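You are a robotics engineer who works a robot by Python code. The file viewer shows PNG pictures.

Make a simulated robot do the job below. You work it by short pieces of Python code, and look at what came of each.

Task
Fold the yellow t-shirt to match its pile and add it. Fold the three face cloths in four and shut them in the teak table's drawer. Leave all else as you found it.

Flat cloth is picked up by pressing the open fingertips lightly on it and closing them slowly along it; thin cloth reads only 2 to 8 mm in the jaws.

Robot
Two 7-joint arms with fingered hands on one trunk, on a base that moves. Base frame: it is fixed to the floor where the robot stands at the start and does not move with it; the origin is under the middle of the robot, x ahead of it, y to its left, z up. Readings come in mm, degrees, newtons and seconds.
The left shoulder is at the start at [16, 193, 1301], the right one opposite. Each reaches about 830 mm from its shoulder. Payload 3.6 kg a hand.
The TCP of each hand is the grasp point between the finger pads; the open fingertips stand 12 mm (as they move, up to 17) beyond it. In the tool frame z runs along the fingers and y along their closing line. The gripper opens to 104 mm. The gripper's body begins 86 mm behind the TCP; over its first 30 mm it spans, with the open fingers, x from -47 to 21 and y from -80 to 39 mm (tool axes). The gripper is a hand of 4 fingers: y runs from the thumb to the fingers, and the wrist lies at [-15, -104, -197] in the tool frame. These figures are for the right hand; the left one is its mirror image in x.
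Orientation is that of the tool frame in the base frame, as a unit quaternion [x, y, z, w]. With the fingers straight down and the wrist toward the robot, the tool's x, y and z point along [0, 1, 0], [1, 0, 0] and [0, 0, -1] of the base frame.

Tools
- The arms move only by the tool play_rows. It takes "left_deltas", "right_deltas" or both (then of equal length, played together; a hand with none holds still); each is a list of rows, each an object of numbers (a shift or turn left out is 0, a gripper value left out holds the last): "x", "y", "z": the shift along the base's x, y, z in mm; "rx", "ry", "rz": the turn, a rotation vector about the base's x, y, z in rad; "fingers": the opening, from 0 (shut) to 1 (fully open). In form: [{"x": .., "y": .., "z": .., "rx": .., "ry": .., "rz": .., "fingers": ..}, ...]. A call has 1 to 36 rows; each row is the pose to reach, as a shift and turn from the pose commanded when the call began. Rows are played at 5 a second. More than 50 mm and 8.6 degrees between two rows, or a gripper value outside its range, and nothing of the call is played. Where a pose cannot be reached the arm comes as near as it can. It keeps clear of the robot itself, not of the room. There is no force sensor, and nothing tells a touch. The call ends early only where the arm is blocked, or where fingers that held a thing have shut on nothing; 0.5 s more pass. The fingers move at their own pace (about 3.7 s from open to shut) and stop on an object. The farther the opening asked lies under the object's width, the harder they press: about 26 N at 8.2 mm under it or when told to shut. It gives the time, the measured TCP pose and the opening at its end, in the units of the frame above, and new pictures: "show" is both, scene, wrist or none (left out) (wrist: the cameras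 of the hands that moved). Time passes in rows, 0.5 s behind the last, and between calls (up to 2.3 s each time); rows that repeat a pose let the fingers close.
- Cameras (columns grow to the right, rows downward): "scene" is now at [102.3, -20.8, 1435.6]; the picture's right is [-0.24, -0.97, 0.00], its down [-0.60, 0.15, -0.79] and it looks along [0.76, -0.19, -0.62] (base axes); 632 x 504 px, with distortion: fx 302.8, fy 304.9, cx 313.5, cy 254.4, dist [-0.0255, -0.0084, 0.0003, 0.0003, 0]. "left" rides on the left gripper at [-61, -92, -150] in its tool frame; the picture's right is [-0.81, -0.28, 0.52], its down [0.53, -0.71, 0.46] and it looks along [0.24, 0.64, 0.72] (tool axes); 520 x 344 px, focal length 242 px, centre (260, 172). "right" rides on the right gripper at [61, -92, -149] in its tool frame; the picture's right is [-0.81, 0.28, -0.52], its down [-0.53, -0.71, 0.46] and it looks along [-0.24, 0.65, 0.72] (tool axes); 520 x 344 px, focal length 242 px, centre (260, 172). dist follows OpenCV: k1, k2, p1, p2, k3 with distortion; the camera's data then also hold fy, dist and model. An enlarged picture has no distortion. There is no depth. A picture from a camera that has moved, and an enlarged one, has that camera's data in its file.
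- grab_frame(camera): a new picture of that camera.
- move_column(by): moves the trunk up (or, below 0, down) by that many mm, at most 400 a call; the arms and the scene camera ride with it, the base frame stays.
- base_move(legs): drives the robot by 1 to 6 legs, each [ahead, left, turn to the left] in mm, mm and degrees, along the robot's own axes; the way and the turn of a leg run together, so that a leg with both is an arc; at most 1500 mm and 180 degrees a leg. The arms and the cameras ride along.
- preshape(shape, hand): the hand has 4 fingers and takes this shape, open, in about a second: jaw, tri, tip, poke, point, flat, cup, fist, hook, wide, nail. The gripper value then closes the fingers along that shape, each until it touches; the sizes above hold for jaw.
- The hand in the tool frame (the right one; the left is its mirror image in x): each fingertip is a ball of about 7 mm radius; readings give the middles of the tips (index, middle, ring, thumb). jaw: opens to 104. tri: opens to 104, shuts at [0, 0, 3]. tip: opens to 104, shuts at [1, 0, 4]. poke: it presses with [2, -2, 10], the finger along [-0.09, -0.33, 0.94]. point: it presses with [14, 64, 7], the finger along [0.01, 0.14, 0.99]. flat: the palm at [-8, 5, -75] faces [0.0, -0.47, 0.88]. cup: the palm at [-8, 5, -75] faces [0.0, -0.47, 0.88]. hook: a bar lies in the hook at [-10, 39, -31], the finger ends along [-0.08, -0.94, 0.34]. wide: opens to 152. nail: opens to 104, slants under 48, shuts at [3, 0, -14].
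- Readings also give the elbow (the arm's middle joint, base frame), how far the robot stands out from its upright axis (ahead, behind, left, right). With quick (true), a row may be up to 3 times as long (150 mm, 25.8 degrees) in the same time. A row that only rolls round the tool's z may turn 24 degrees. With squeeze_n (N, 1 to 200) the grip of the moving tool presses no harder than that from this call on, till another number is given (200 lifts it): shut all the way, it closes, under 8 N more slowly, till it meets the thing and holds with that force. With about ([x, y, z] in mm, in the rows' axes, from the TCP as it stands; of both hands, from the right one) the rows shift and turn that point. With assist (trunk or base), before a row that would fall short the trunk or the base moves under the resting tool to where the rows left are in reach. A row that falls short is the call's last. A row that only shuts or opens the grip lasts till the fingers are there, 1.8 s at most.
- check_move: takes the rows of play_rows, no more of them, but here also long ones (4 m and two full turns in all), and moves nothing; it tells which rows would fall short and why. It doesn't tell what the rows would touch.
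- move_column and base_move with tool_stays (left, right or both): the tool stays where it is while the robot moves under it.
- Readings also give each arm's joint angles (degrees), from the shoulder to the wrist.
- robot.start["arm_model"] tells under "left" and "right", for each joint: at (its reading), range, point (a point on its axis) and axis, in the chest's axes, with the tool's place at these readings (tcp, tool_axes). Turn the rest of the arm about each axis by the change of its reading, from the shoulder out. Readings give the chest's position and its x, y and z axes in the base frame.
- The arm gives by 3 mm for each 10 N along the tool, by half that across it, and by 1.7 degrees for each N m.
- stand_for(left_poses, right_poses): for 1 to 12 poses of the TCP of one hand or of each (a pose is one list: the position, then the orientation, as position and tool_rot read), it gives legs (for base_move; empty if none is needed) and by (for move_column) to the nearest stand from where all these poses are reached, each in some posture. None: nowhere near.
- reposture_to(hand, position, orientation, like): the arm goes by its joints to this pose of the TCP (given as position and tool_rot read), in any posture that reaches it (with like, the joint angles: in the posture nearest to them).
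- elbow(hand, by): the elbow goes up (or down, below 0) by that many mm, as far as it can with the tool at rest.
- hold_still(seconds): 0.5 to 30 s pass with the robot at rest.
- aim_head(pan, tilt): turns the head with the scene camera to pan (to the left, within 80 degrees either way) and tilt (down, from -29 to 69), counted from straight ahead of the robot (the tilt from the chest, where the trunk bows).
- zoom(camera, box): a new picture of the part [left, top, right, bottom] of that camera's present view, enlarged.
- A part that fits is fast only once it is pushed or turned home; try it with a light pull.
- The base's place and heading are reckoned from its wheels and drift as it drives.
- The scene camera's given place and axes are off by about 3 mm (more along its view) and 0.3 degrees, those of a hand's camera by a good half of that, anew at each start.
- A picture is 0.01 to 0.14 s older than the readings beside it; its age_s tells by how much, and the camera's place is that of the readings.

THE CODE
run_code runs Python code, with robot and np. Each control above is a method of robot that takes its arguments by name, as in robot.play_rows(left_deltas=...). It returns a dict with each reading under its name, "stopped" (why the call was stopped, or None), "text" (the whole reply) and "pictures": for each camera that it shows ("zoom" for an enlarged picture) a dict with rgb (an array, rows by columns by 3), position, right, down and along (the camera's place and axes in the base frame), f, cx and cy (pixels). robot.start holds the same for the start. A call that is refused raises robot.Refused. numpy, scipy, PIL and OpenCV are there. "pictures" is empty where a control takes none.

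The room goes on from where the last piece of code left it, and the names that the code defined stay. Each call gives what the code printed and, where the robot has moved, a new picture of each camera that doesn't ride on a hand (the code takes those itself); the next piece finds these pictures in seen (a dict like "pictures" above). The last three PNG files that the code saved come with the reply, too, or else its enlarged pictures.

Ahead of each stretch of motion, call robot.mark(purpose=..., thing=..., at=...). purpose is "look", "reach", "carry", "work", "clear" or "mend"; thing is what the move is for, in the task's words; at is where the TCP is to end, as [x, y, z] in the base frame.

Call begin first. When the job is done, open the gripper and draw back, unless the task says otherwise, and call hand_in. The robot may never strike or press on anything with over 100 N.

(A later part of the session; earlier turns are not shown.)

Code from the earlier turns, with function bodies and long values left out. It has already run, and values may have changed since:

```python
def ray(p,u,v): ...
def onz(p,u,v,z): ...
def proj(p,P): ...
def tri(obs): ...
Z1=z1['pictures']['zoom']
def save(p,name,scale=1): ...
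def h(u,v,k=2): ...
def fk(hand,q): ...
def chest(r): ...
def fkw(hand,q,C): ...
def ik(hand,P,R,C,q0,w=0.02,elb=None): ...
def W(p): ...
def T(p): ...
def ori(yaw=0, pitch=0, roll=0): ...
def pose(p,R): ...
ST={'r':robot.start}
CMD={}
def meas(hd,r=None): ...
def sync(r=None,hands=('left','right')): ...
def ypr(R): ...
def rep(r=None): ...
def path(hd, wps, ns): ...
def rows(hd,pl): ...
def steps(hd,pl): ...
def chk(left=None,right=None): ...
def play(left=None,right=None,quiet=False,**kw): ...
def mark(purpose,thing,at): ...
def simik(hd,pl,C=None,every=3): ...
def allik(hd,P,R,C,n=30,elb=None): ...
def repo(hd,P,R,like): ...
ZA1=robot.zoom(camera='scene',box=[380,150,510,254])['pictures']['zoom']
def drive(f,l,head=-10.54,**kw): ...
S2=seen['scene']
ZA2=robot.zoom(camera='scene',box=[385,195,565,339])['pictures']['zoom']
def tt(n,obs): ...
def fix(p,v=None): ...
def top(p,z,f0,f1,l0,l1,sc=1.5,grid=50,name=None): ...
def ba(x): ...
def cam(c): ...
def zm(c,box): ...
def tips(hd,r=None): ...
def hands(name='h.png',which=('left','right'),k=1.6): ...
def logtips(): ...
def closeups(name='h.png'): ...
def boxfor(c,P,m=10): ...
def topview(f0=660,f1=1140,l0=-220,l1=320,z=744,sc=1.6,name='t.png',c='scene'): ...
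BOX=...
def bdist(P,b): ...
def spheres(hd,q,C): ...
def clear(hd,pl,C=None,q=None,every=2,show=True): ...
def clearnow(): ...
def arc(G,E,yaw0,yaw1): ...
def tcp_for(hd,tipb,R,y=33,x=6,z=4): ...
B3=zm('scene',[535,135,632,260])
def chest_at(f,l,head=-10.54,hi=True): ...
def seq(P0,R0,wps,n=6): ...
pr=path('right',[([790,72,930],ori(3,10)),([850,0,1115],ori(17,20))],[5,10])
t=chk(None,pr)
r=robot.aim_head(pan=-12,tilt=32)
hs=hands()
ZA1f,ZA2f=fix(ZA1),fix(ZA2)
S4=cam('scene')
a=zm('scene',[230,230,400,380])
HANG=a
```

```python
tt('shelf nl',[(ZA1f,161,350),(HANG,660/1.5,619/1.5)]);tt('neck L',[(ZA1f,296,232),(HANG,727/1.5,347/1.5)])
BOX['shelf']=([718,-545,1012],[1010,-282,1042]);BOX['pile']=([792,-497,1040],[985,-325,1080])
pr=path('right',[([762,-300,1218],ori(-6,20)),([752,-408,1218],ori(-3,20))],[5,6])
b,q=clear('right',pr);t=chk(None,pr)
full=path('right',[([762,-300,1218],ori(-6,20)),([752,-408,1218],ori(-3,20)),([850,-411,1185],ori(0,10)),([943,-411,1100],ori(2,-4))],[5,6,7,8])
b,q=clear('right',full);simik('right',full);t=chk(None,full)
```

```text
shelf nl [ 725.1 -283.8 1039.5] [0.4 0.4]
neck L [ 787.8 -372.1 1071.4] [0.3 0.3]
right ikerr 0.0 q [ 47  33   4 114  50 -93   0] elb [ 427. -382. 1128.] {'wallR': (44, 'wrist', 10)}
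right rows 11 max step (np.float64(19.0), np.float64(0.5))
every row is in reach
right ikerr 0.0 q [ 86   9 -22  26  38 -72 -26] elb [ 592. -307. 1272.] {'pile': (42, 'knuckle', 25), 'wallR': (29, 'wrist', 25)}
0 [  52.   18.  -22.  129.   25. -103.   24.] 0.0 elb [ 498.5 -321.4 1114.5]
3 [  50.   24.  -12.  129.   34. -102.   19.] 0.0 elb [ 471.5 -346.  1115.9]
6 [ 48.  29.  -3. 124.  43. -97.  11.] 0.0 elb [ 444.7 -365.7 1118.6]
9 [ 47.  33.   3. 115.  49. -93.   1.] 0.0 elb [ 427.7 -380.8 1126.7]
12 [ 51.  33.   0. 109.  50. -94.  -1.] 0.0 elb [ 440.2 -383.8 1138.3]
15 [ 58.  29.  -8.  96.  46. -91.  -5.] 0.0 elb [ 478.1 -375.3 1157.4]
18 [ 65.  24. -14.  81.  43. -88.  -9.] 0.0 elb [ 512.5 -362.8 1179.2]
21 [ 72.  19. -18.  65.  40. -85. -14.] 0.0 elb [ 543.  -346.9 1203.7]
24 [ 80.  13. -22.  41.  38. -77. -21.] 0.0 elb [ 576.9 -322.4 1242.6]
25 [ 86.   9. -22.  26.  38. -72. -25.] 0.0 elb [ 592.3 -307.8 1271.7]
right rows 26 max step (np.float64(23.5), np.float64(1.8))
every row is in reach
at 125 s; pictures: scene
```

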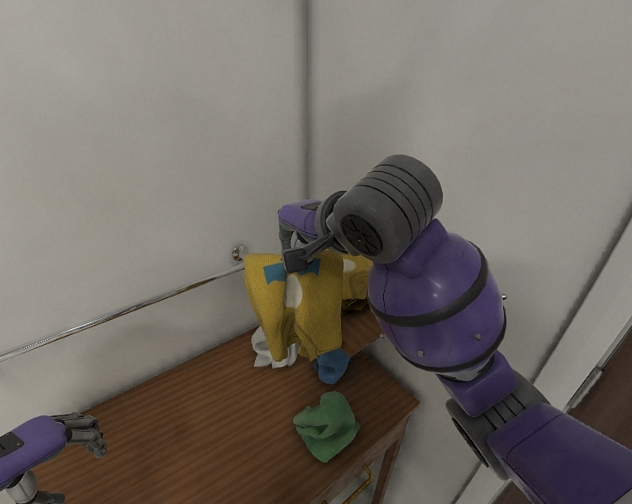

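```python
mark('carry','yellow t-shirt',[943,-411,1100]);play(None,full[:19]);clearnow()
save(zm('scene',[270,200,450,370]),'a.png',1.6);save(cam('right'),'r.png',1.8)
```

```text
t 129.5 stopped None base [401.   33.8] -34.5 chest [ 385.3   36.1 1312.7] out [660.0, 260.0, 560.0, 390.0]
  left [820.5 134.2 990.6] err [0.3 0.1 0.1] ypr [-59.6  10.3   0.1] w 50.9 elb [ 574.   479.1 1191. ] q [-18  67   8 127  68 -41  -8]
  right [ 862.9 -411.5 1177.8] err [ 0.3 -0.5 -0.1] ypr [ 0.4  8.  -0.3] w 5.3 elb [ 509.7 -367.  1182. ] q [ 66  25 -15  81  44 -88  -8]
left {}
right {'wallR': (31, 'wrist')}
at 130 s; pictures: scene, a.png, r.png
```

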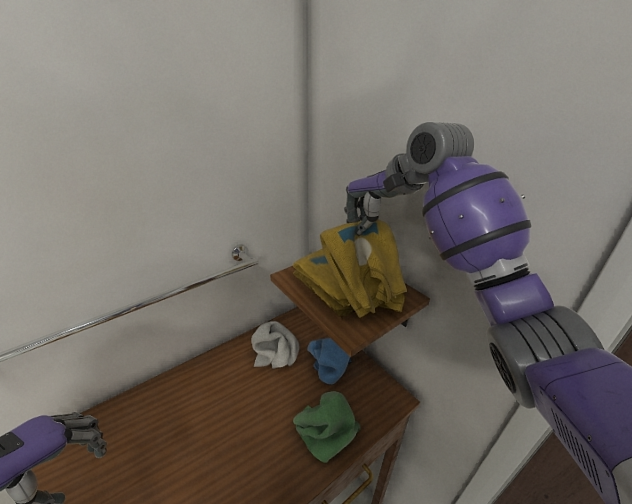

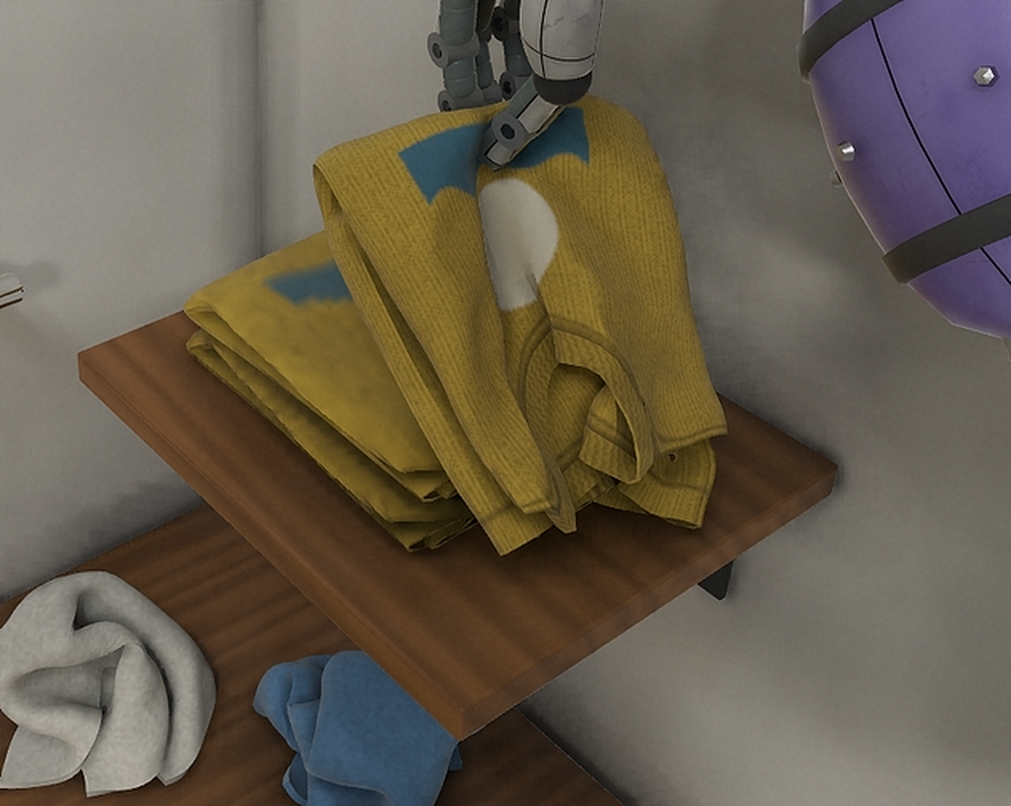

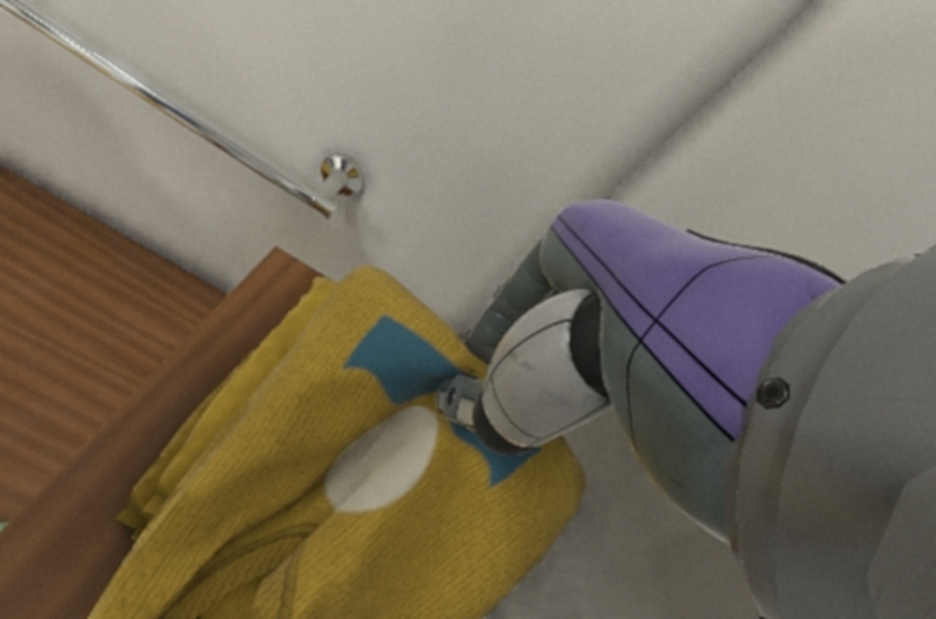

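```python
play(None,full[19:]);clearnow()
P5=zm('scene',[262,225,432,360]);save(P5,'a.png',1.6);R5=cam('right');save(R5,'r.png',1.8)
top(P5,1090,720,1040,-560,-260,2.6,name='t.png');
```

```text
t 134.2 stopped None base [401.   33.8] -34.5 chest [ 384.6   35.9 1312.7] out [730.0, 260.0, 560.0, 310.0]
  left [819.9 133.9 990.7] err [-0.3 -0.2  0.2] ypr [-59.6  10.3   0.1] w 50.9 elb [ 574.   479.1 1191. ] q [-18  67   8 127  68 -41  -8]
  right [ 942.3 -411.7 1100.6] err [-0.7 -0.7  0.6] ypr [ 1.9 -3.9  0. ] w 5.3 elb [ 591.5 -308.9 1272. ] q [ 86  10 -24  26  40 -72 -25]
left {}
right {'pile': (43, 'knuckle'), 'wallR': (28, 'wrist')}
at 135 s; pictures: scene, a.png, r.png, t.png
```

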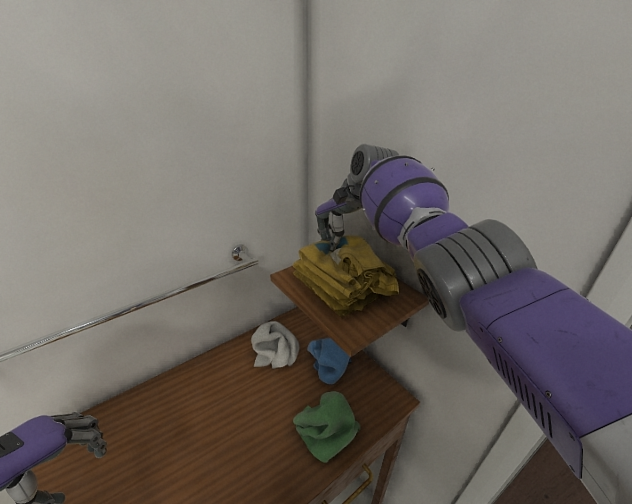

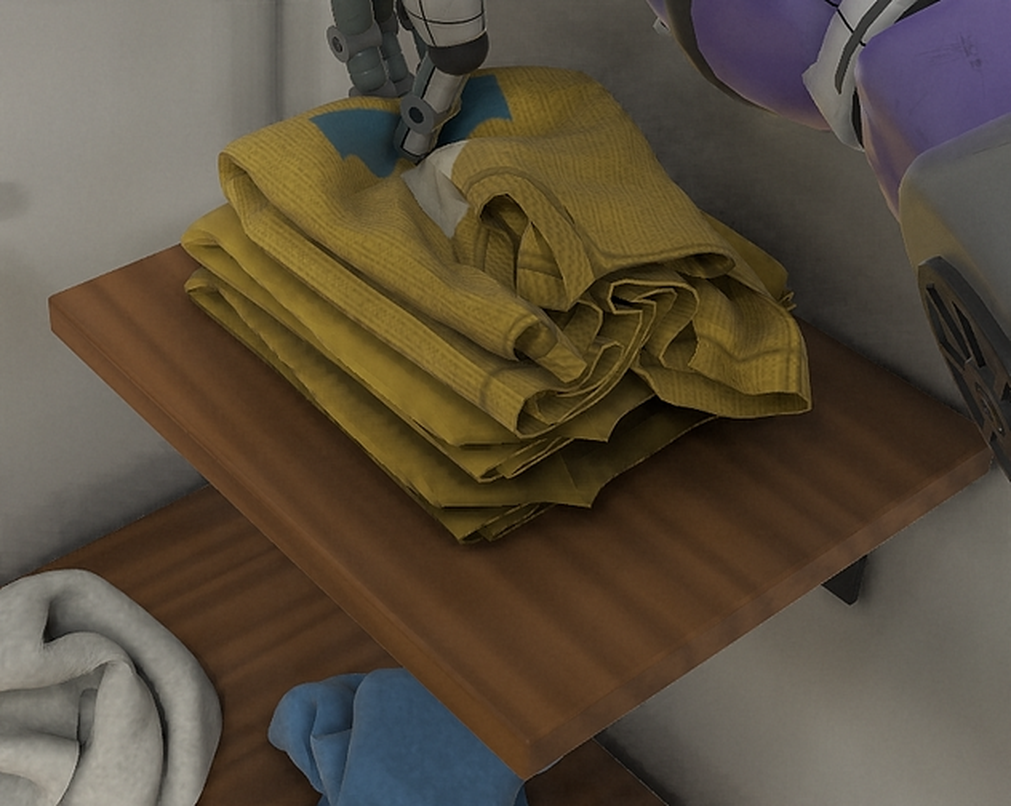

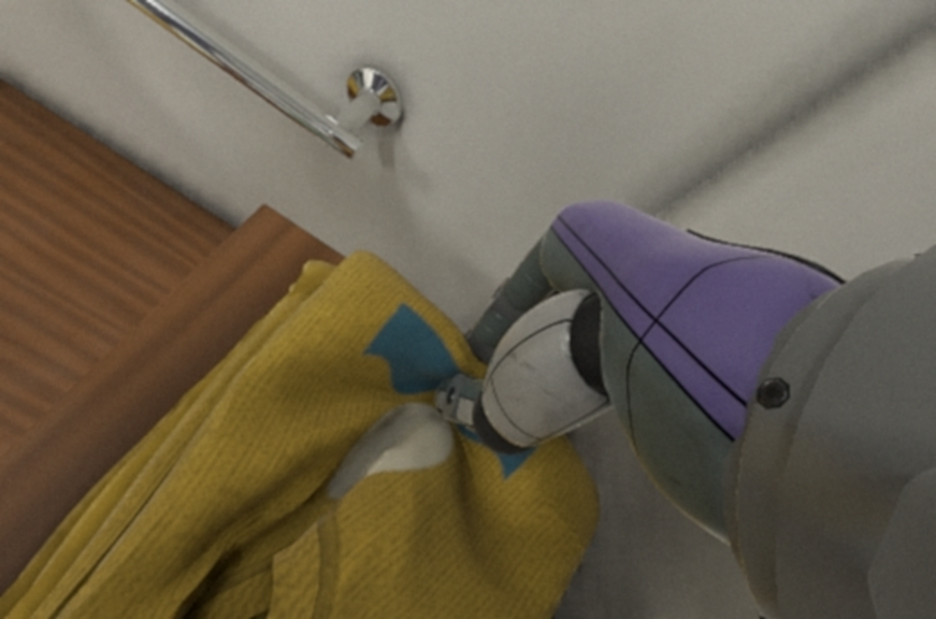

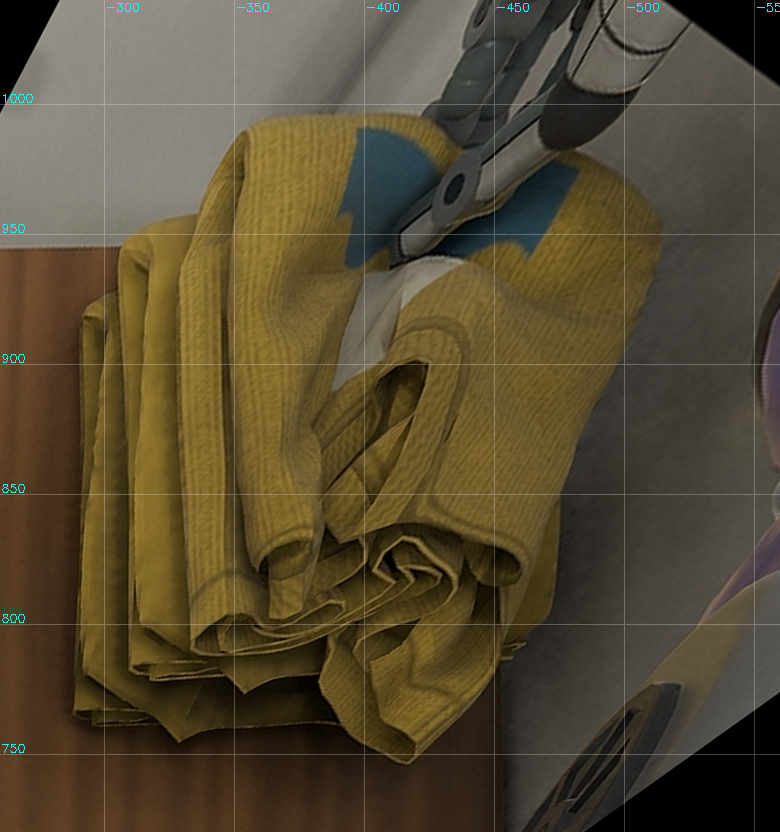

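```python
P=CMD['right'][0]
pr=path('right',[(P+[10,0,-2],ori(2,-2),0.4),(P+[6,0,45],ori(0,2),0.42),([830,-385,1215],ori(-8,8),0.42)],[8,4,8])
b,q=clear('right',pr);t=chk(None,pr)
if 'every row' in t:
    mark('clear','yellow t-shirt',pr[-1][0]);play(None,pr)
    P5=zm('scene',[280,228,412,333]);save(P5,'a.png',1.7);R5=cam('right');save(R5,'r.png',1.8)
    top(P5,1095,720,1040,-560,-260,2.6,name='t.png');
```

```text
right ikerr 0.0 q [ 65  26 -15  95  39 -98   6] elb [ 506. -368. 1180.] {'pile': (41, 'knuckle', 2), 'wallR': (29, 'wrist', 6)}
right rows 20 max step (np.float64(25.0), np.float64(1.2))
every row is in reach
t 140.7 stopped None base [401.1  33.8] -34.5 chest [ 385.3   36.1 1312.7] out [630.0, 260.0, 560.0, 390.0]
  left [820.5 134.2 990.5] err [0.3 0.1 0. ] ypr [-59.6  10.3   0.1] w 50.9 elb [ 574.   479.1 1191. ] q [-18  67   8 127  68 -41  -8]
  right [ 829.8 -384.9 1214.6] err [-0.2  0.1 -0.4] ypr [-7.9  8.1 -0.1] w 42.6 elb [ 505.  -368.8 1179. ] q [ 65  26 -15  95  39 -98   6]
at 141 s; pictures: scene, a.png, r.png, t.png
```

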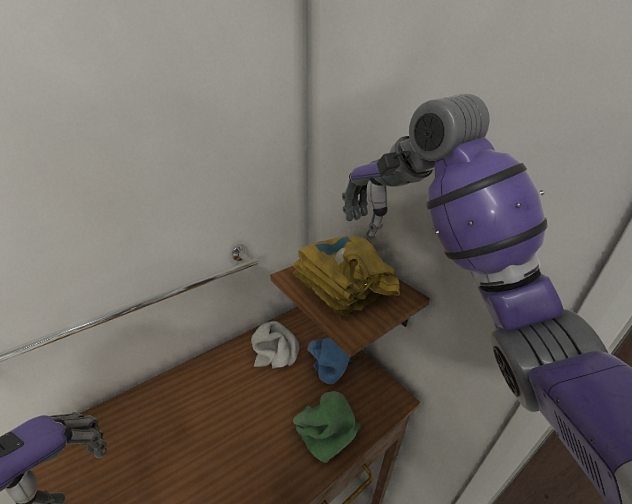

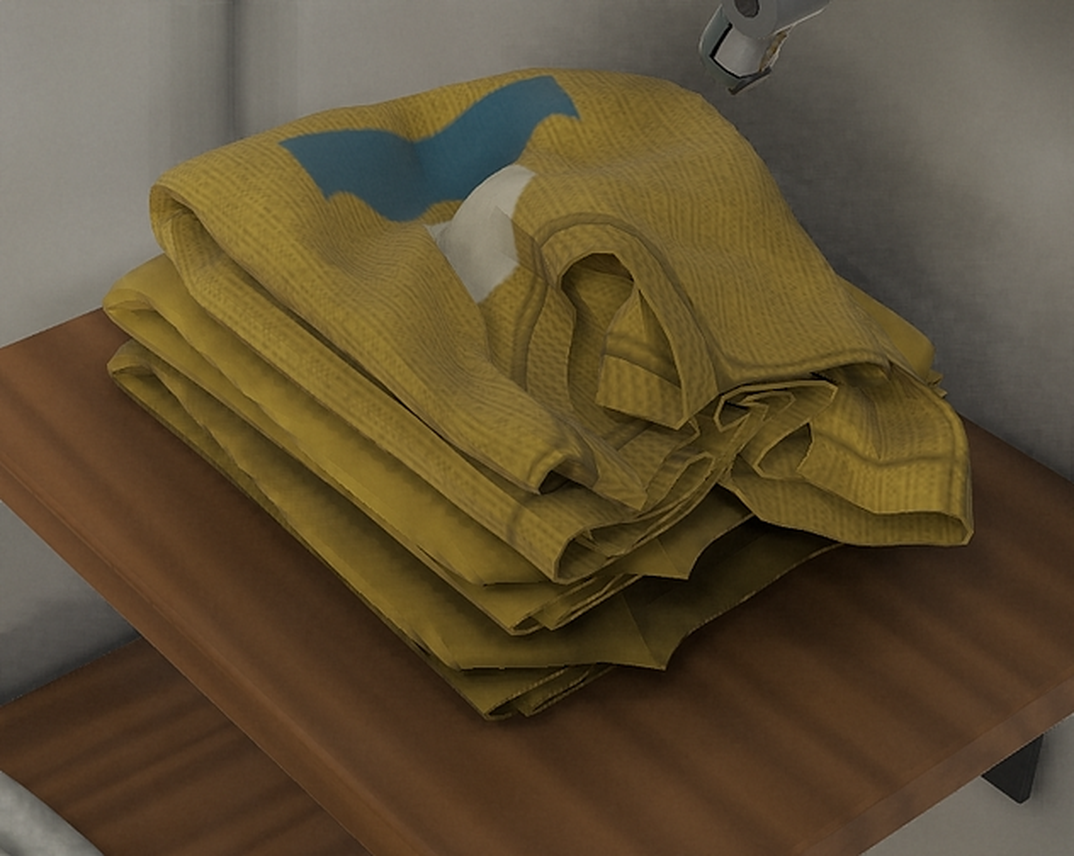

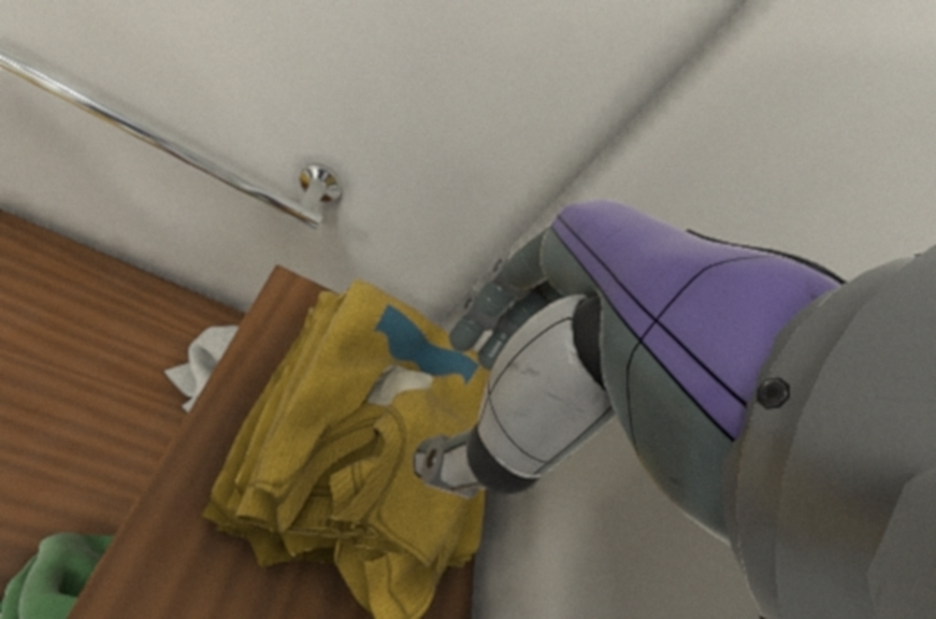

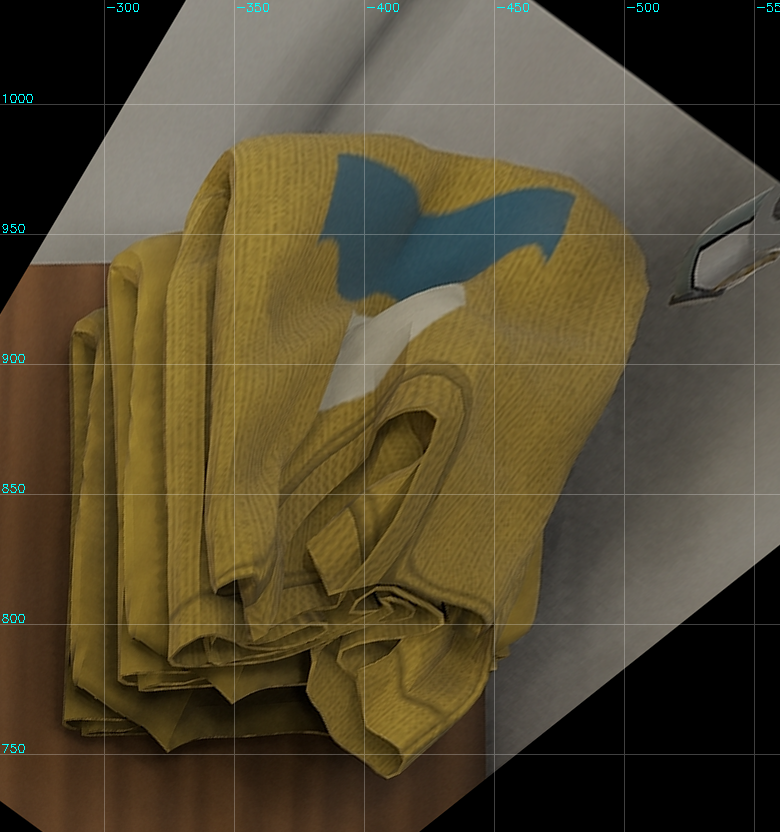

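```python
R6=zm('right',[105,230,285,344]);save(R6,'r.png',2.4)
```

```text
at 141 s; pictures: r.png
```

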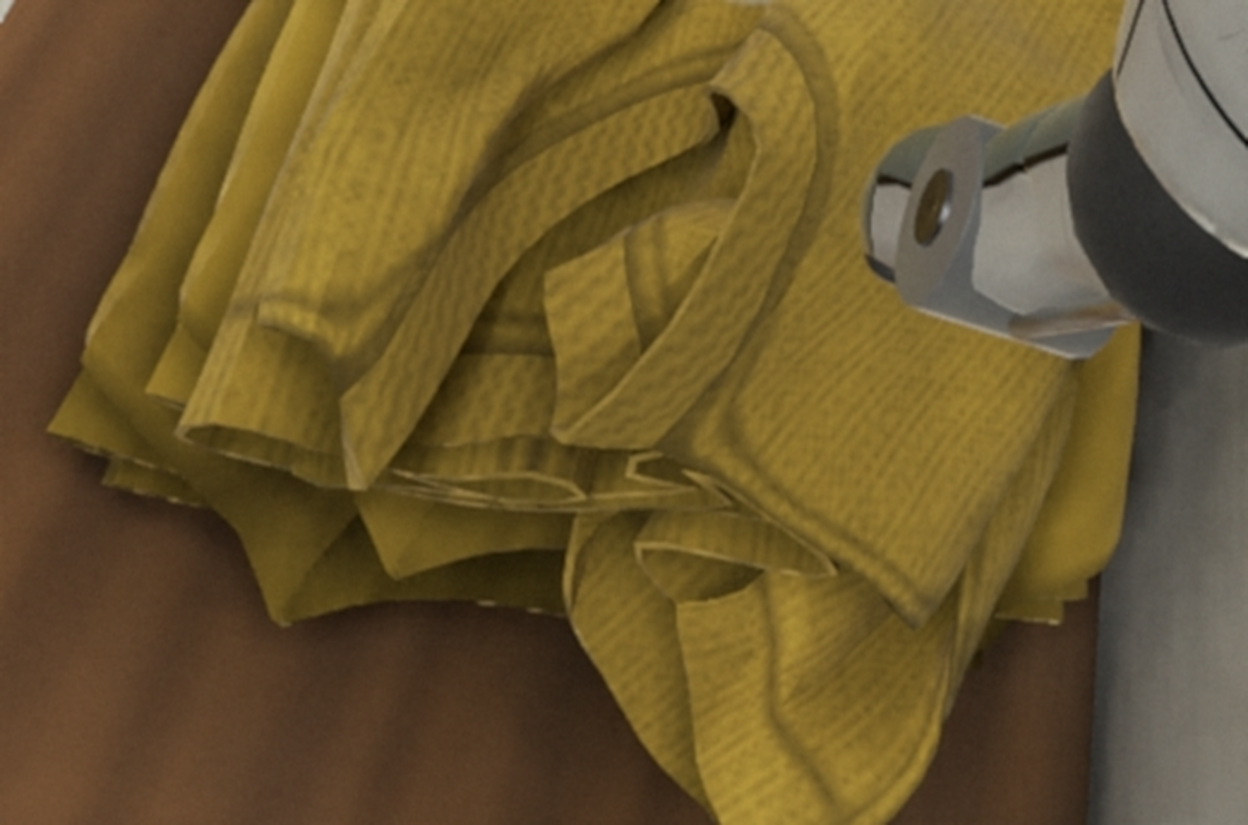

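```python
for n,a,b in [('hem L corner',(557,581),(181,432)),('neck tip L',(640,508),(360,488)),('shoulder L',(540,490),(262,318)),('neck tip R',(682,428),(560,438)),('shoulder R',(888,372),(918,626)),('pleat top',(835,386),(833,572)),('pile neck L',(688,578),(396,578)),('pile hem L',(512,632),(147,391)),('collar fold',(597,403),(547,272))]:
    tt(n,[(P5,*h(*a,1.7)),(R6,*h(*b,2.4))])
tt('hem R corner',[(P5,*h(970,540,1.7)),(R5,*h(392,626,1.8))]);tt('hem R mid',[(P5,*h(722,486,1.7)),(R6,*h(568,605,2.4))])
tt('blue FL',[(P5,*h(278,141,1.7)),(R5,*h(388,305,1.8))]);tt('far left',[(P5,*h(155,188,1.7)),(R5,*h(357,281,1.8))]);tt('pile far left',[(P5,*h(103,305,1.7)),(R5,*h(321,292,1.8))]);tt('blue FR',[(P5,*h(552,76,1.7)),(R5,*h(477,364,1.8))])
tt('pile NR',[(P5,*h(933,362,1.7)),(R6,*h(1112,560,2.4))])
```

```text
hem L corner [ 795.8 -333.5 1084.6] [1.1 1.1]
neck tip L [ 792.1 -355.6 1097.7] [0.4 0.4]
shoulder L [ 805.7 -335.4 1104.1] [1.4 1.4]
neck tip R [ 802.4 -377.9 1104.6] [0.6 0.6]
shoulder R [ 793.  -439.6 1100.1] [0.5 0.5]
pleat top [ 796.7 -424.5 1100.1] [0.7 0.7]
pile neck L [ 788.6 -369.8 1072.1] [0.9 0.9]
pile hem L [ 804.8 -328.7 1065.4] [1.2 1.2]
collar fold [ 823.4 -369.7 1103.2] [0.9 0.9]
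hem R corner [ 766.8 -443.3 1062.1] [3.3 3.3]
hem R mid [ 789.7 -386.5 1090.7] [3.8 3.8]
blue FL [ 949.5 -367.9 1117.4] [0.4 0.4]
far left [ 974.6 -343.3 1099.4] [0.1 0.1]
pile far left [ 975.  -324.4 1067.9] [0.7 0.7]
blue FR [ 929.1 -447.1 1121.9] [1.3 1.3]
pile NR [ 822.6 -498.3 1061.7] [0.2 0.2]
at 141 s; pictures: none, as the robot has not moved
```

```python
mark('mend','yellow t-shirt',[790,-240,1100])
r=robot.preshape(shape='flat',hand='left');ST['r']=r;print(r['left_fingertips'],r['left_gripper_width'],r['stopped']);rep();CMD['left'][2]=1.0
FT=np.array(r['left_fingertips'])
RLp=ori(-72,10);mid=FT[1]
print((FT-mid)@RLp.T)
PL=np.array([824,-347,1125.])-RLp@mid;print(PL)
pl=path('left',[([790,-60,1090],ori(-66,10)),(PL,RLp)],[8,8])
clear('left',pl);t=chk(pl,None)
```

```text
[[-10.7, 91.4, -18.8], [9.8, 100.0, -13.2], [32.9, 93.6, -20.2], [-45.3, 53.4, -45.1]] 96.1 None
t 141.6 stopped None base [401.   33.8] -34.5 chest [ 385.    36.  1312.7] out [630.0, 260.0, 560.0, 390.0]
  left [820.2 134.  990.7] err [ 0.  -0.1  0.2] ypr [-59.6  10.3   0.1] w 96.1 elb [ 574.   479.1 1191. ] q [-18  67   8 127  68 -41  -8]
  right [ 829.8 -384.8 1214.7] err [-0.2  0.2 -0.3] ypr [-7.9  8.  -0.1] w 42.6 elb [ 506.  -368.7 1180. ] q [ 65  26 -15  95  39 -98   6]
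[[-22.4   2.6   4. ]
 [  0.    0.    0. ]
 [ 19.6  14.3   5.8]
 [-68.3  31.9  23.3]]
[ 785.  -258.5 1094.6]
left ikerr 0.0 q [ 57   8 -46 100  37 -79  12] elb [ 719.  123. 1123.] {'pile': (58, 'knuckle', 15)}
left rows 16 max step (np.float64(30.6), np.float64(0.8))
every row is in reach
at 142 s; pictures: scene
```

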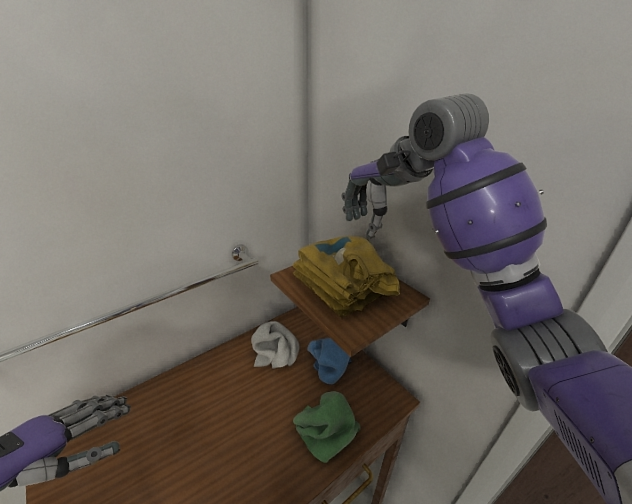

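```python
print('shelf right edge',T(onz(R6,*h(1090,760,2.4),1040)),T(onz(R6,*h(1097,600,2.4),1040)),T(onz(ZA1f,586,330,1040)),T(onz(cam('scene'),430,298,1040)))
BOX['wallR']=([-500,-700,0],[1300,-514,2500])
PL=np.array([826,-347,1120.])-RLp@mid
pl=path('left',[([790,-60,1090],ori(-66,10)),(PL,RLp)],[8,9])
pr=path('right',[([832,-420,1190],ori(-55,4),0.33),([836,-450,1140],ori(-90,0),0.3)],[9,8])
clear('left',pl);b,q=clear('right',pr);t=chk(pl,pr);simik('right',pr)
```

```text
shelf right edge [ 795.4 -510.4 1040. ] [ 822.1 -509.5 1040. ] [ 729.  -512.4 1040. ] [ 734.2 -512.9 1040. ]
left ikerr 0.0 q [ 57   8 -46 100  37 -78  11] elb [ 718.  124. 1121.] {'pile': (54, 'knuckle', 16)}
right ikerr 0.0 q [  71    9  -18   66  -16 -113   62] elb [ 574. -299. 1193.] {'wallR': (-1, 'knuckle', 16)}
left rows 17 max step (np.float64(31.6), np.float64(0.8))
right rows 17 max step (np.float64(8.6), np.float64(5.2))
every row is in reach
0 [ 65.  25. -16.  96.  36. -99.  11.] 0.0 elb [ 507.7 -367.1 1179.6]
3 [  66.   24.  -19.   96.   24. -103.   23.] 0.0 elb [ 515.8 -360.4 1180.1]
6 [  67.   21.  -22.   93.   14. -107.   34.] 0.0 elb [ 527.4 -351.2 1182.9]
9 [  69.   19.  -24.   87.    5. -111.   45.] 0.0 elb [ 540.2 -340.8 1187.8]
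12 [  70.   16.  -25.   80.   -1. -113.   54.] 0.0 elb [ 551.1 -330.5 1191.8]
15 [  70.    9.  -18.   70.  -15. -113.   58.] 0.0 elb [ 570.8 -300.8 1189.1]
16 [  71.    8.  -18.   66.  -16. -113.   61.] 0.0 elb [ 574.7 -297.6 1193. ]
at 142 s; pictures: scene
```

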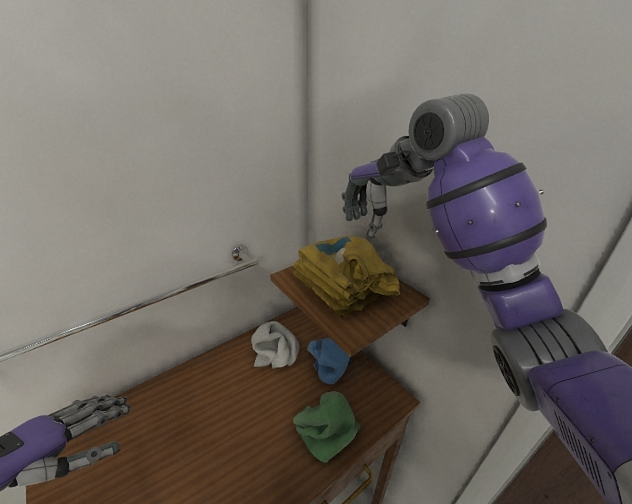

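```python
BOX['wallR']=([-500,-700,0],[1300,-511,2500])
pr=path('right',[([832,-415,1185],ori(-55,4),0.33),([836,-446,1140],ori(-88,2),0.28)],[9,8])
t=chk(pl,pr)
if 'every row' in t:
    mark('mend','yellow t-shirt',pr[-1][0]);play(pl,pr);print(tips('left'),tips('right'))
    hs=hands();save(zm('scene',[270,190,420,335]),'a.png',1.7)
```

```text
left rows 17 max step (np.float64(31.6), np.float64(0.8))
right rows 17 max step (np.float64(7.8), np.float64(5.2))
every row is in reach
t 145.5 stopped None base [401.   33.7] -34.5 chest [ 385.    35.9 1312.7] out [630.0, 260.0, 290.0, 320.0]
  left [ 787.1 -258.6 1089.5] err [ 0.1 -0.  -0.1] ypr [-72.    9.9   0.2] w 96.1 elb [ 723.9  127.6 1127. ] q [ 58   9 -48 100  38 -77  13]
  right [ 835.5 -446.4 1140.7] err [-0.5 -0.4  0.7] ypr [-88.1   1.9   0.3] w 30.0 elb [ 563.8 -313.2 1193. ] q [  70   12  -25   70   -9 -114   65]
[[ 803.2 -348.8 1130.4]
 [ 827.9 -351.2 1127.5]
 [ 846.8 -336.9 1129.4]
 [ 762.9 -315.8 1145. ]] [[ 841.2 -466.6 1137.3]
 [ 824.9 -468.9 1137.1]
 [ 809.5 -469.6 1140.9]
 [ 834.5 -424.5 1137.1]]
at 146 s; pictures: scene, h.png, a.png
```

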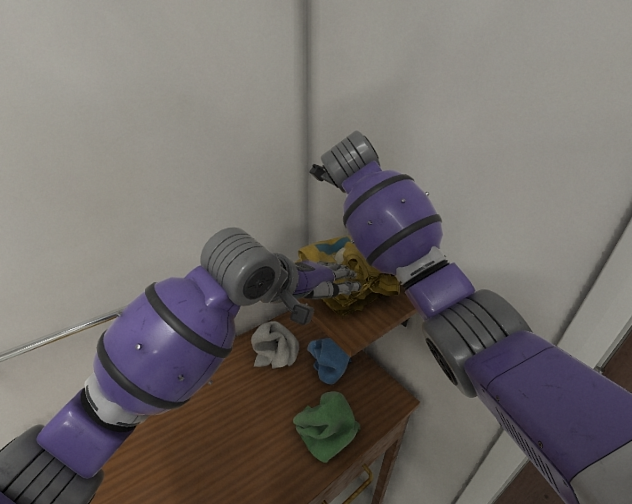

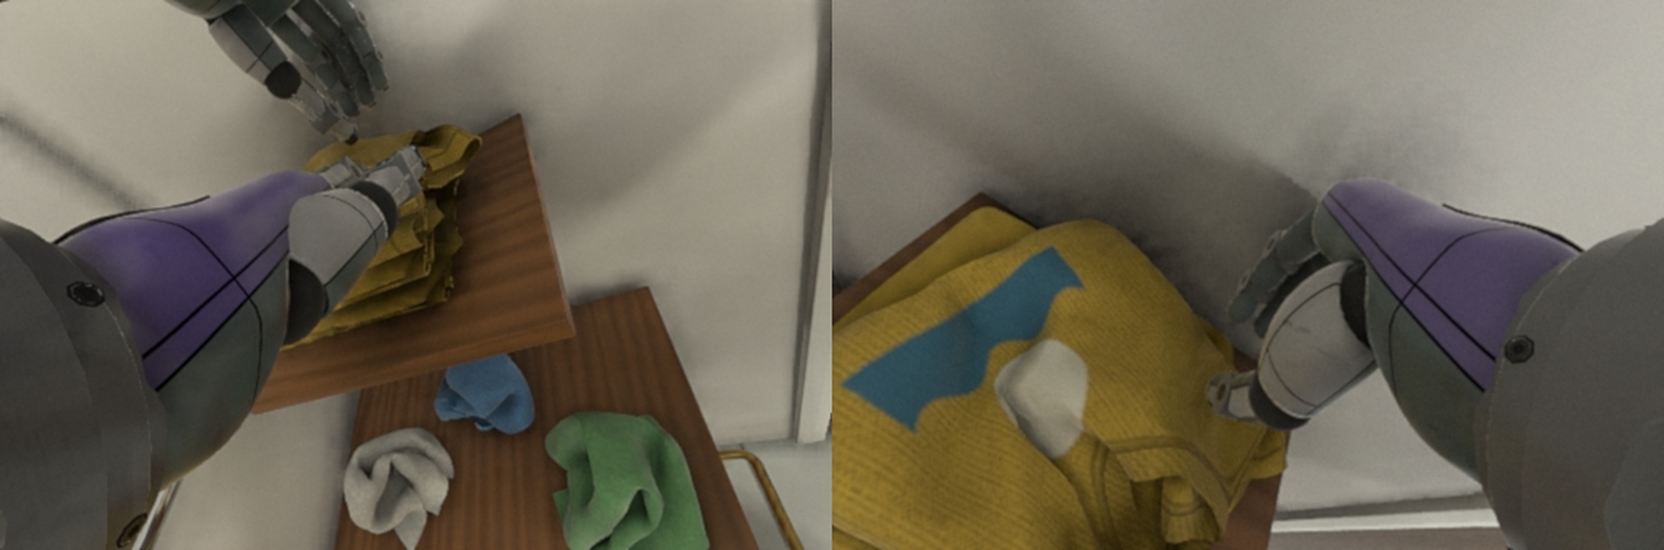

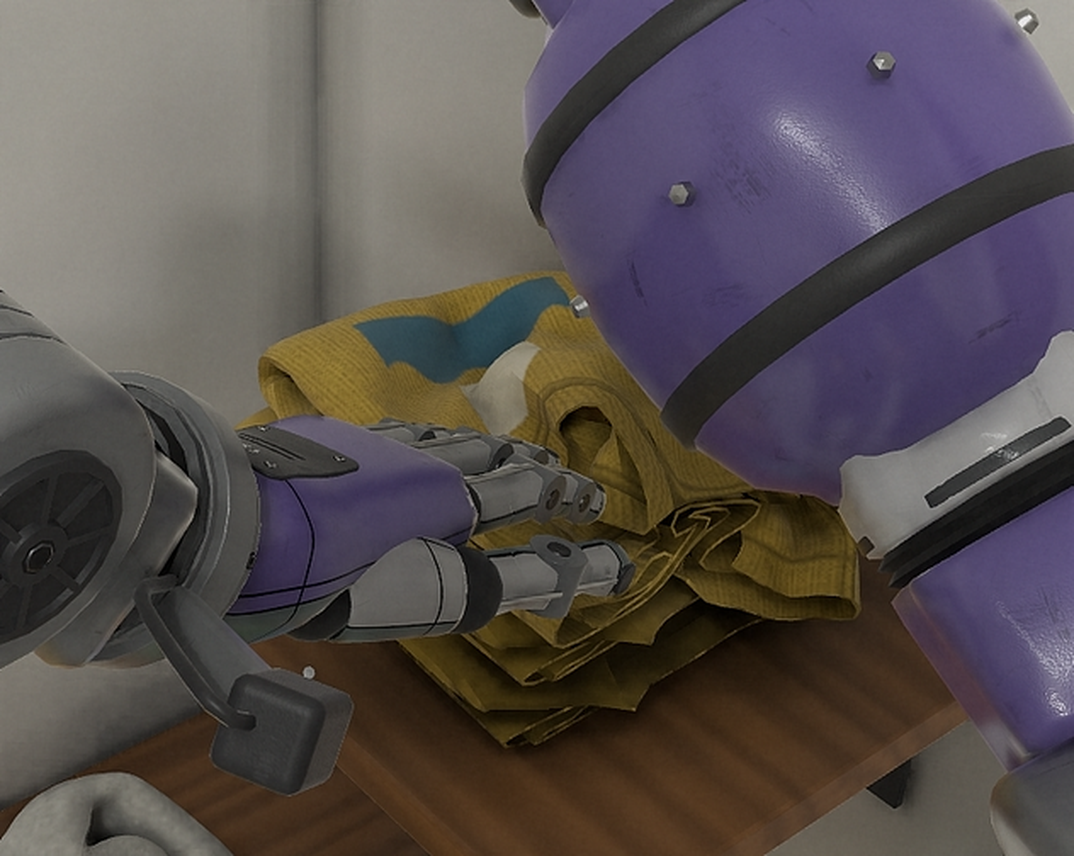

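```python
PL=CMD['left'][0].copy()
pl=path('left',[(PL+[0,5,-30],),(PL+[0,5,-39],)],[5,3]);pr=path('right',[([836,-450,1098],ori(-90,0)),([836,-450,1085],)],[5,3])
mark('mend','yellow t-shirt',pr[-1][0]);play(pl,pr);print(tips('left'),tips('right'));logtips()
_=closeups('c.png');save(zm('scene',[270,210,420,335]),'a.png',1.7)
```

```text
t 147.6 stopped None base [401.   33.8] -34.5 chest [ 382.9   38.7 1312.9] out [630.0, 260.0, 300.0, 320.0]
  left [ 785.9 -252.  1052. ] err [-1.1  1.5  1.4] ypr [-71.9  10.9   0.2] w 96.1 elb [ 711.6  143.6 1108. ] q [ 54  11 -50  99  36 -71  12]
  right [ 836.5 -447.  1096.9] err [ 0.5  3.  11.9] ypr [-89.7  -0.7   0.6] w 29.3 elb [ 558.8 -308.  1176. ] q [  67   12  -23   66   -9 -109   68]
[[ 801.9 -341.4 1094.5]
 [ 828.2 -346.1 1095.4]
 [ 845.4 -329.5 1093.6]
 [ 761.4 -308.3 1108.3]] [[ 842.8 -465.  1093.2]
 [ 825.7 -467.5 1093.8]
 [ 809.6 -463.9 1096.1]
 [ 835.7 -428.5 1095.2]]
('left', 'flat', 96.1, [[-12.5, 96.4, -24.7], [11.0, 109.0, -23.1], [32.6, 98.4, -23.2], [-40.6, 55.8, -46.7]])
('right', 'jaw', 29.3, [[6.2, 18.1, 3.5], [-10.9, 20.4, 2.7], [-27.0, 16.7, 0.3], [-0.7, -18.5, 1.9]])
at 148 s; pictures: scene, c.png, a.png
```

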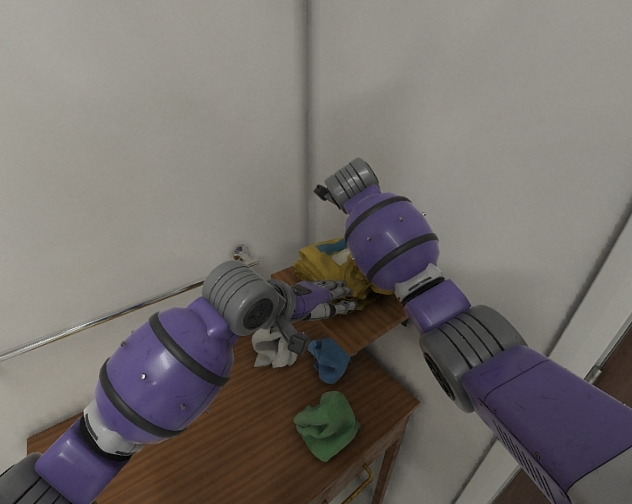

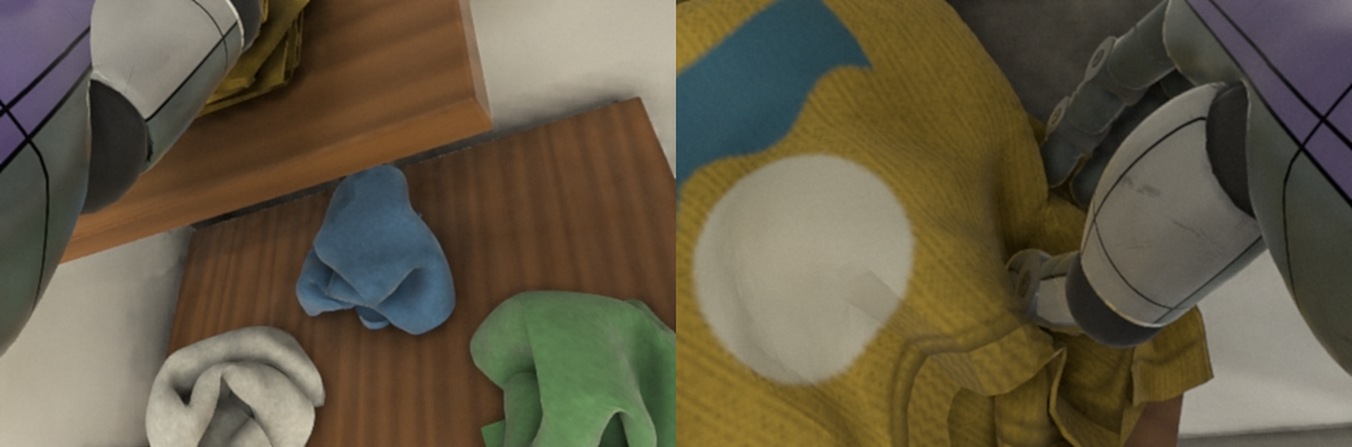

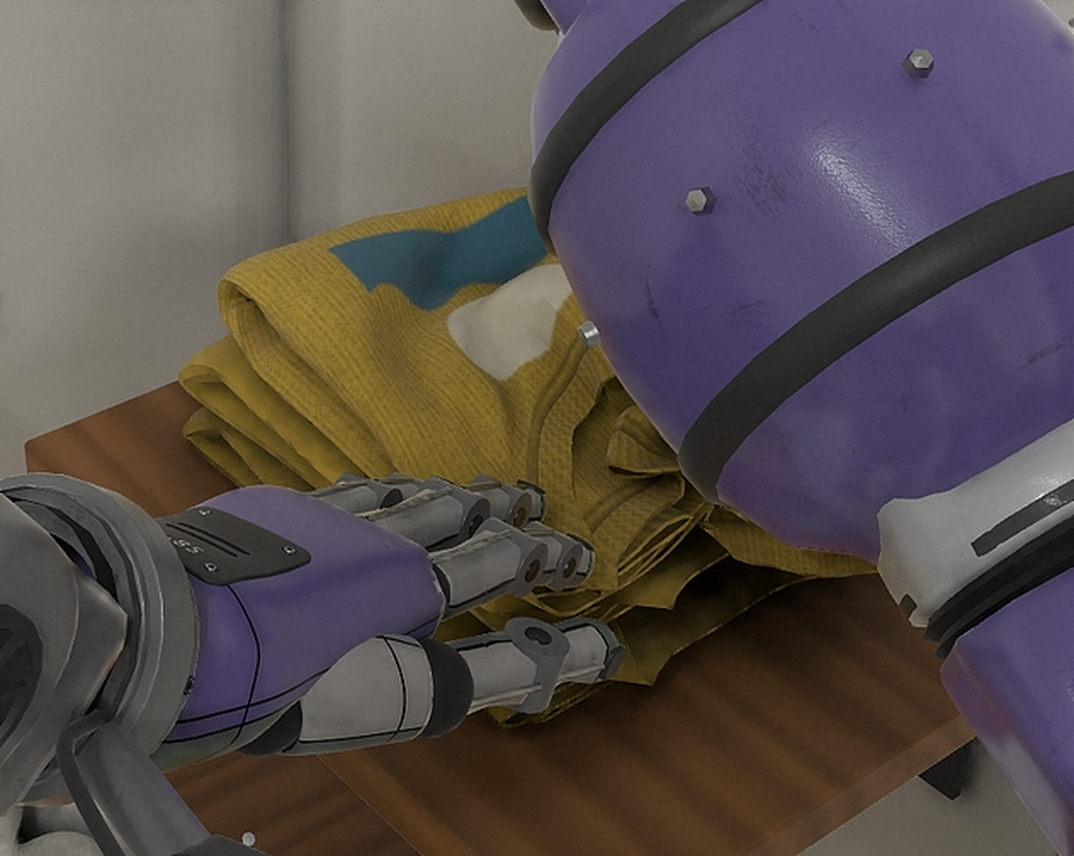

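```python
pl=path('left',[(CMD['left'][0]+[0,0,3],),(None,)],[2,9]);pr=path('right',[([836,-448,1094.5],),([836,-433,1094],None,0.0),(None,None,0.0)],[2,7,2])
mark('mend','yellow t-shirt',pr[-1][0]);play(pl,pr);print(tips('left'),tips('right'))
b=zm('right',[120,130,320,344]);save(b,'c.png',2);a=zm('left',[160,0,360,140]);save(a,'l.png',2)
```

```text
t 150.7 stopped None base [401.1  33.8] -34.5 chest [ 384.9   36.6 1312.7] out [620.0, 260.0, 300.0, 310.0]
  left [ 787.1 -253.6 1055.7] err [ 0.1 -0.1  2.1] ypr [-71.9  10.9   0.3] w 96.1 elb [ 712.9  142.8 1109. ] q [ 54  11 -50 100  36 -72  12]
  right [ 836.2 -432.4 1096. ] err [0.2 0.6 2. ] ypr [-89.9   0.1   0.1] w 3.4 elb [ 559.7 -301.7 1170. ] q [  66   11  -24   69  -10 -112   69]
[[ 803.  -343.  1098.2]
 [ 827.1 -346.  1094.8]
 [ 846.6 -331.1 1097.3]
 [ 762.5 -310.  1111.9]] [[ 840.1 -441.  1092.7]
 [ 823.1 -444.8 1091.1]
 [ 809.1 -436.5 1095.9]
 [ 831.4 -431.8 1097.1]]
at 151 s; pictures: scene, c.png, l.png
```

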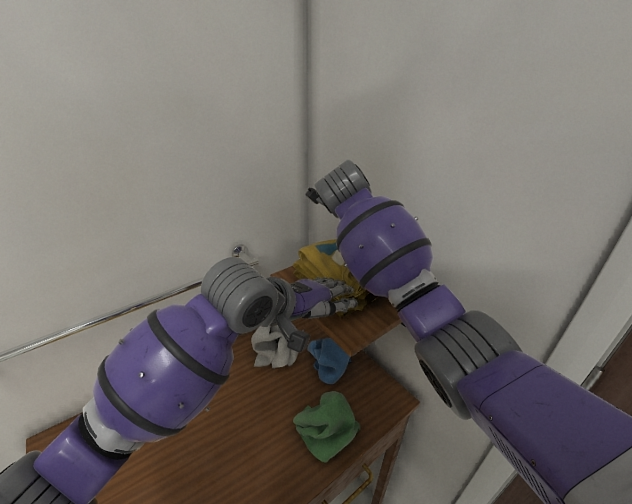

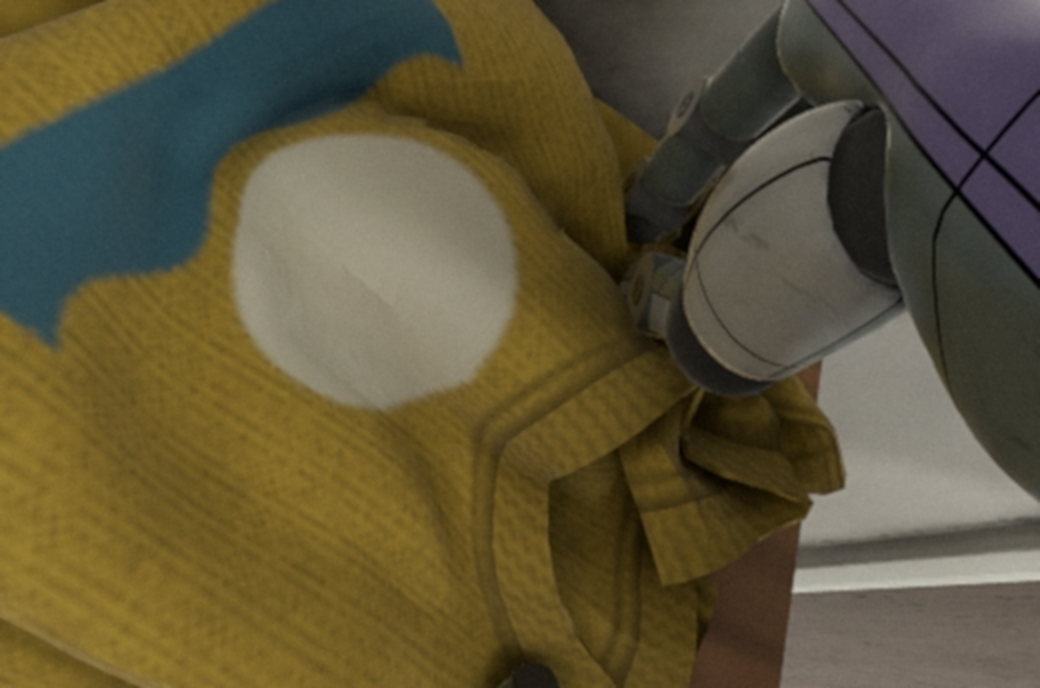

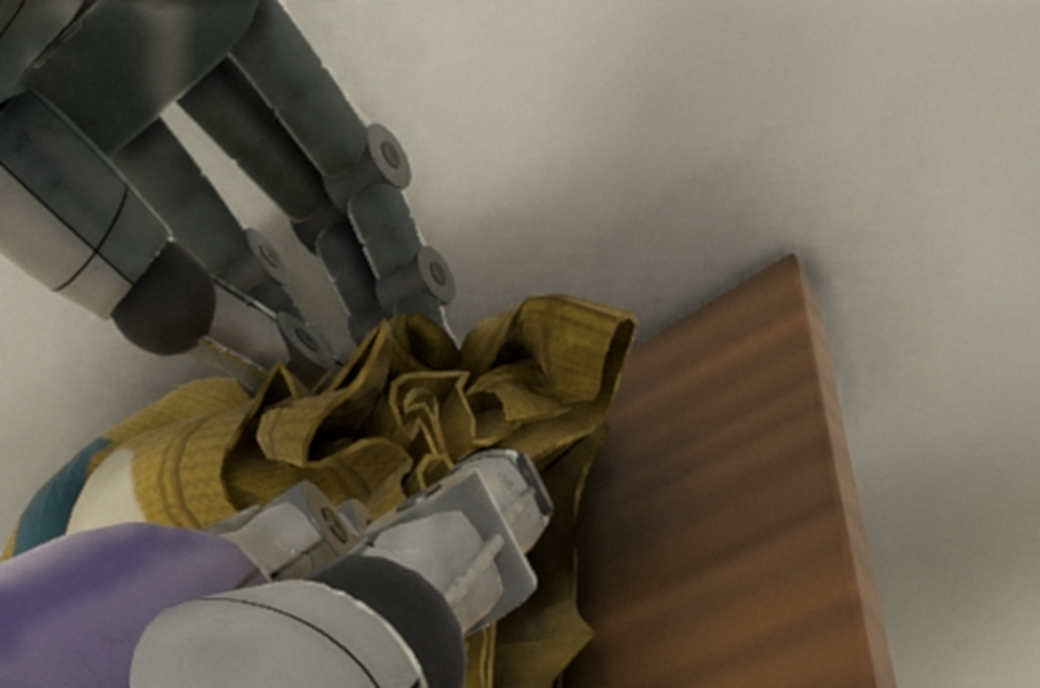

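```python
pr=path('right',[([838,-440,1103],ori(-88,6)),([843,-463,1103],ori(-85,14))],[3,6])
b,q=clear('right',pr);t=chk(None,pr)
if 'every row' in t:
    mark('mend','yellow t-shirt',pr[-1][0]);play(None,pr);print(tips('left'),tips('right'))
    b=zm('right',[60,130,320,344]);save(b,'c.png',2);a=zm('left',[160,0,360,140]);save(a,'l.png',2);save(zm('scene',[270,210,420,335]),'a.png',1.7)
```

```text
right ikerr 0.0 q [  64   14  -31   72  -16 -105   68] elb [ 546. -313. 1161.] {'pile': (44, 'knuckle', 0), 'wallR': (-4, 'knuckle', 8)}
right rows 9 max step (np.float64(4.8), np.float64(2.1))
every row is in reach
t 153.1 stopped None base [401.   33.8] -34.5 chest [ 384.4   36.4 1313. ] out [640.0, 260.0, 300.0, 330.0]
  left [ 787.  -253.8 1055.8] err [ 0.1 -0.3  2.2] ypr [-71.9  10.9   0.3] w 96.1 elb [ 712.9  142.8 1109. ] q [ 54  11 -50 100  36 -72  12]
  right [ 842.6 -462.7 1103.7] err [-0.4  0.3  0.7] ypr [-85.1  14.    0. ] w 2.3 elb [ 545.7 -314.5 1163. ] q [  64   14  -32   72  -15 -105   68]
[[ 803.  -343.3 1098.3]
 [ 827.  -346.3 1094.9]
 [ 846.5 -331.3 1097.4]
 [ 762.5 -310.2 1112. ]] [[ 852.  -470.2 1102.3]
 [ 830.9 -475.5 1101.4]
 [ 816.1 -467.7 1103.8]
 [ 839.7 -462.8 1104.9]]
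at 154 s; pictures: scene, c.png, l.png, a.png
```

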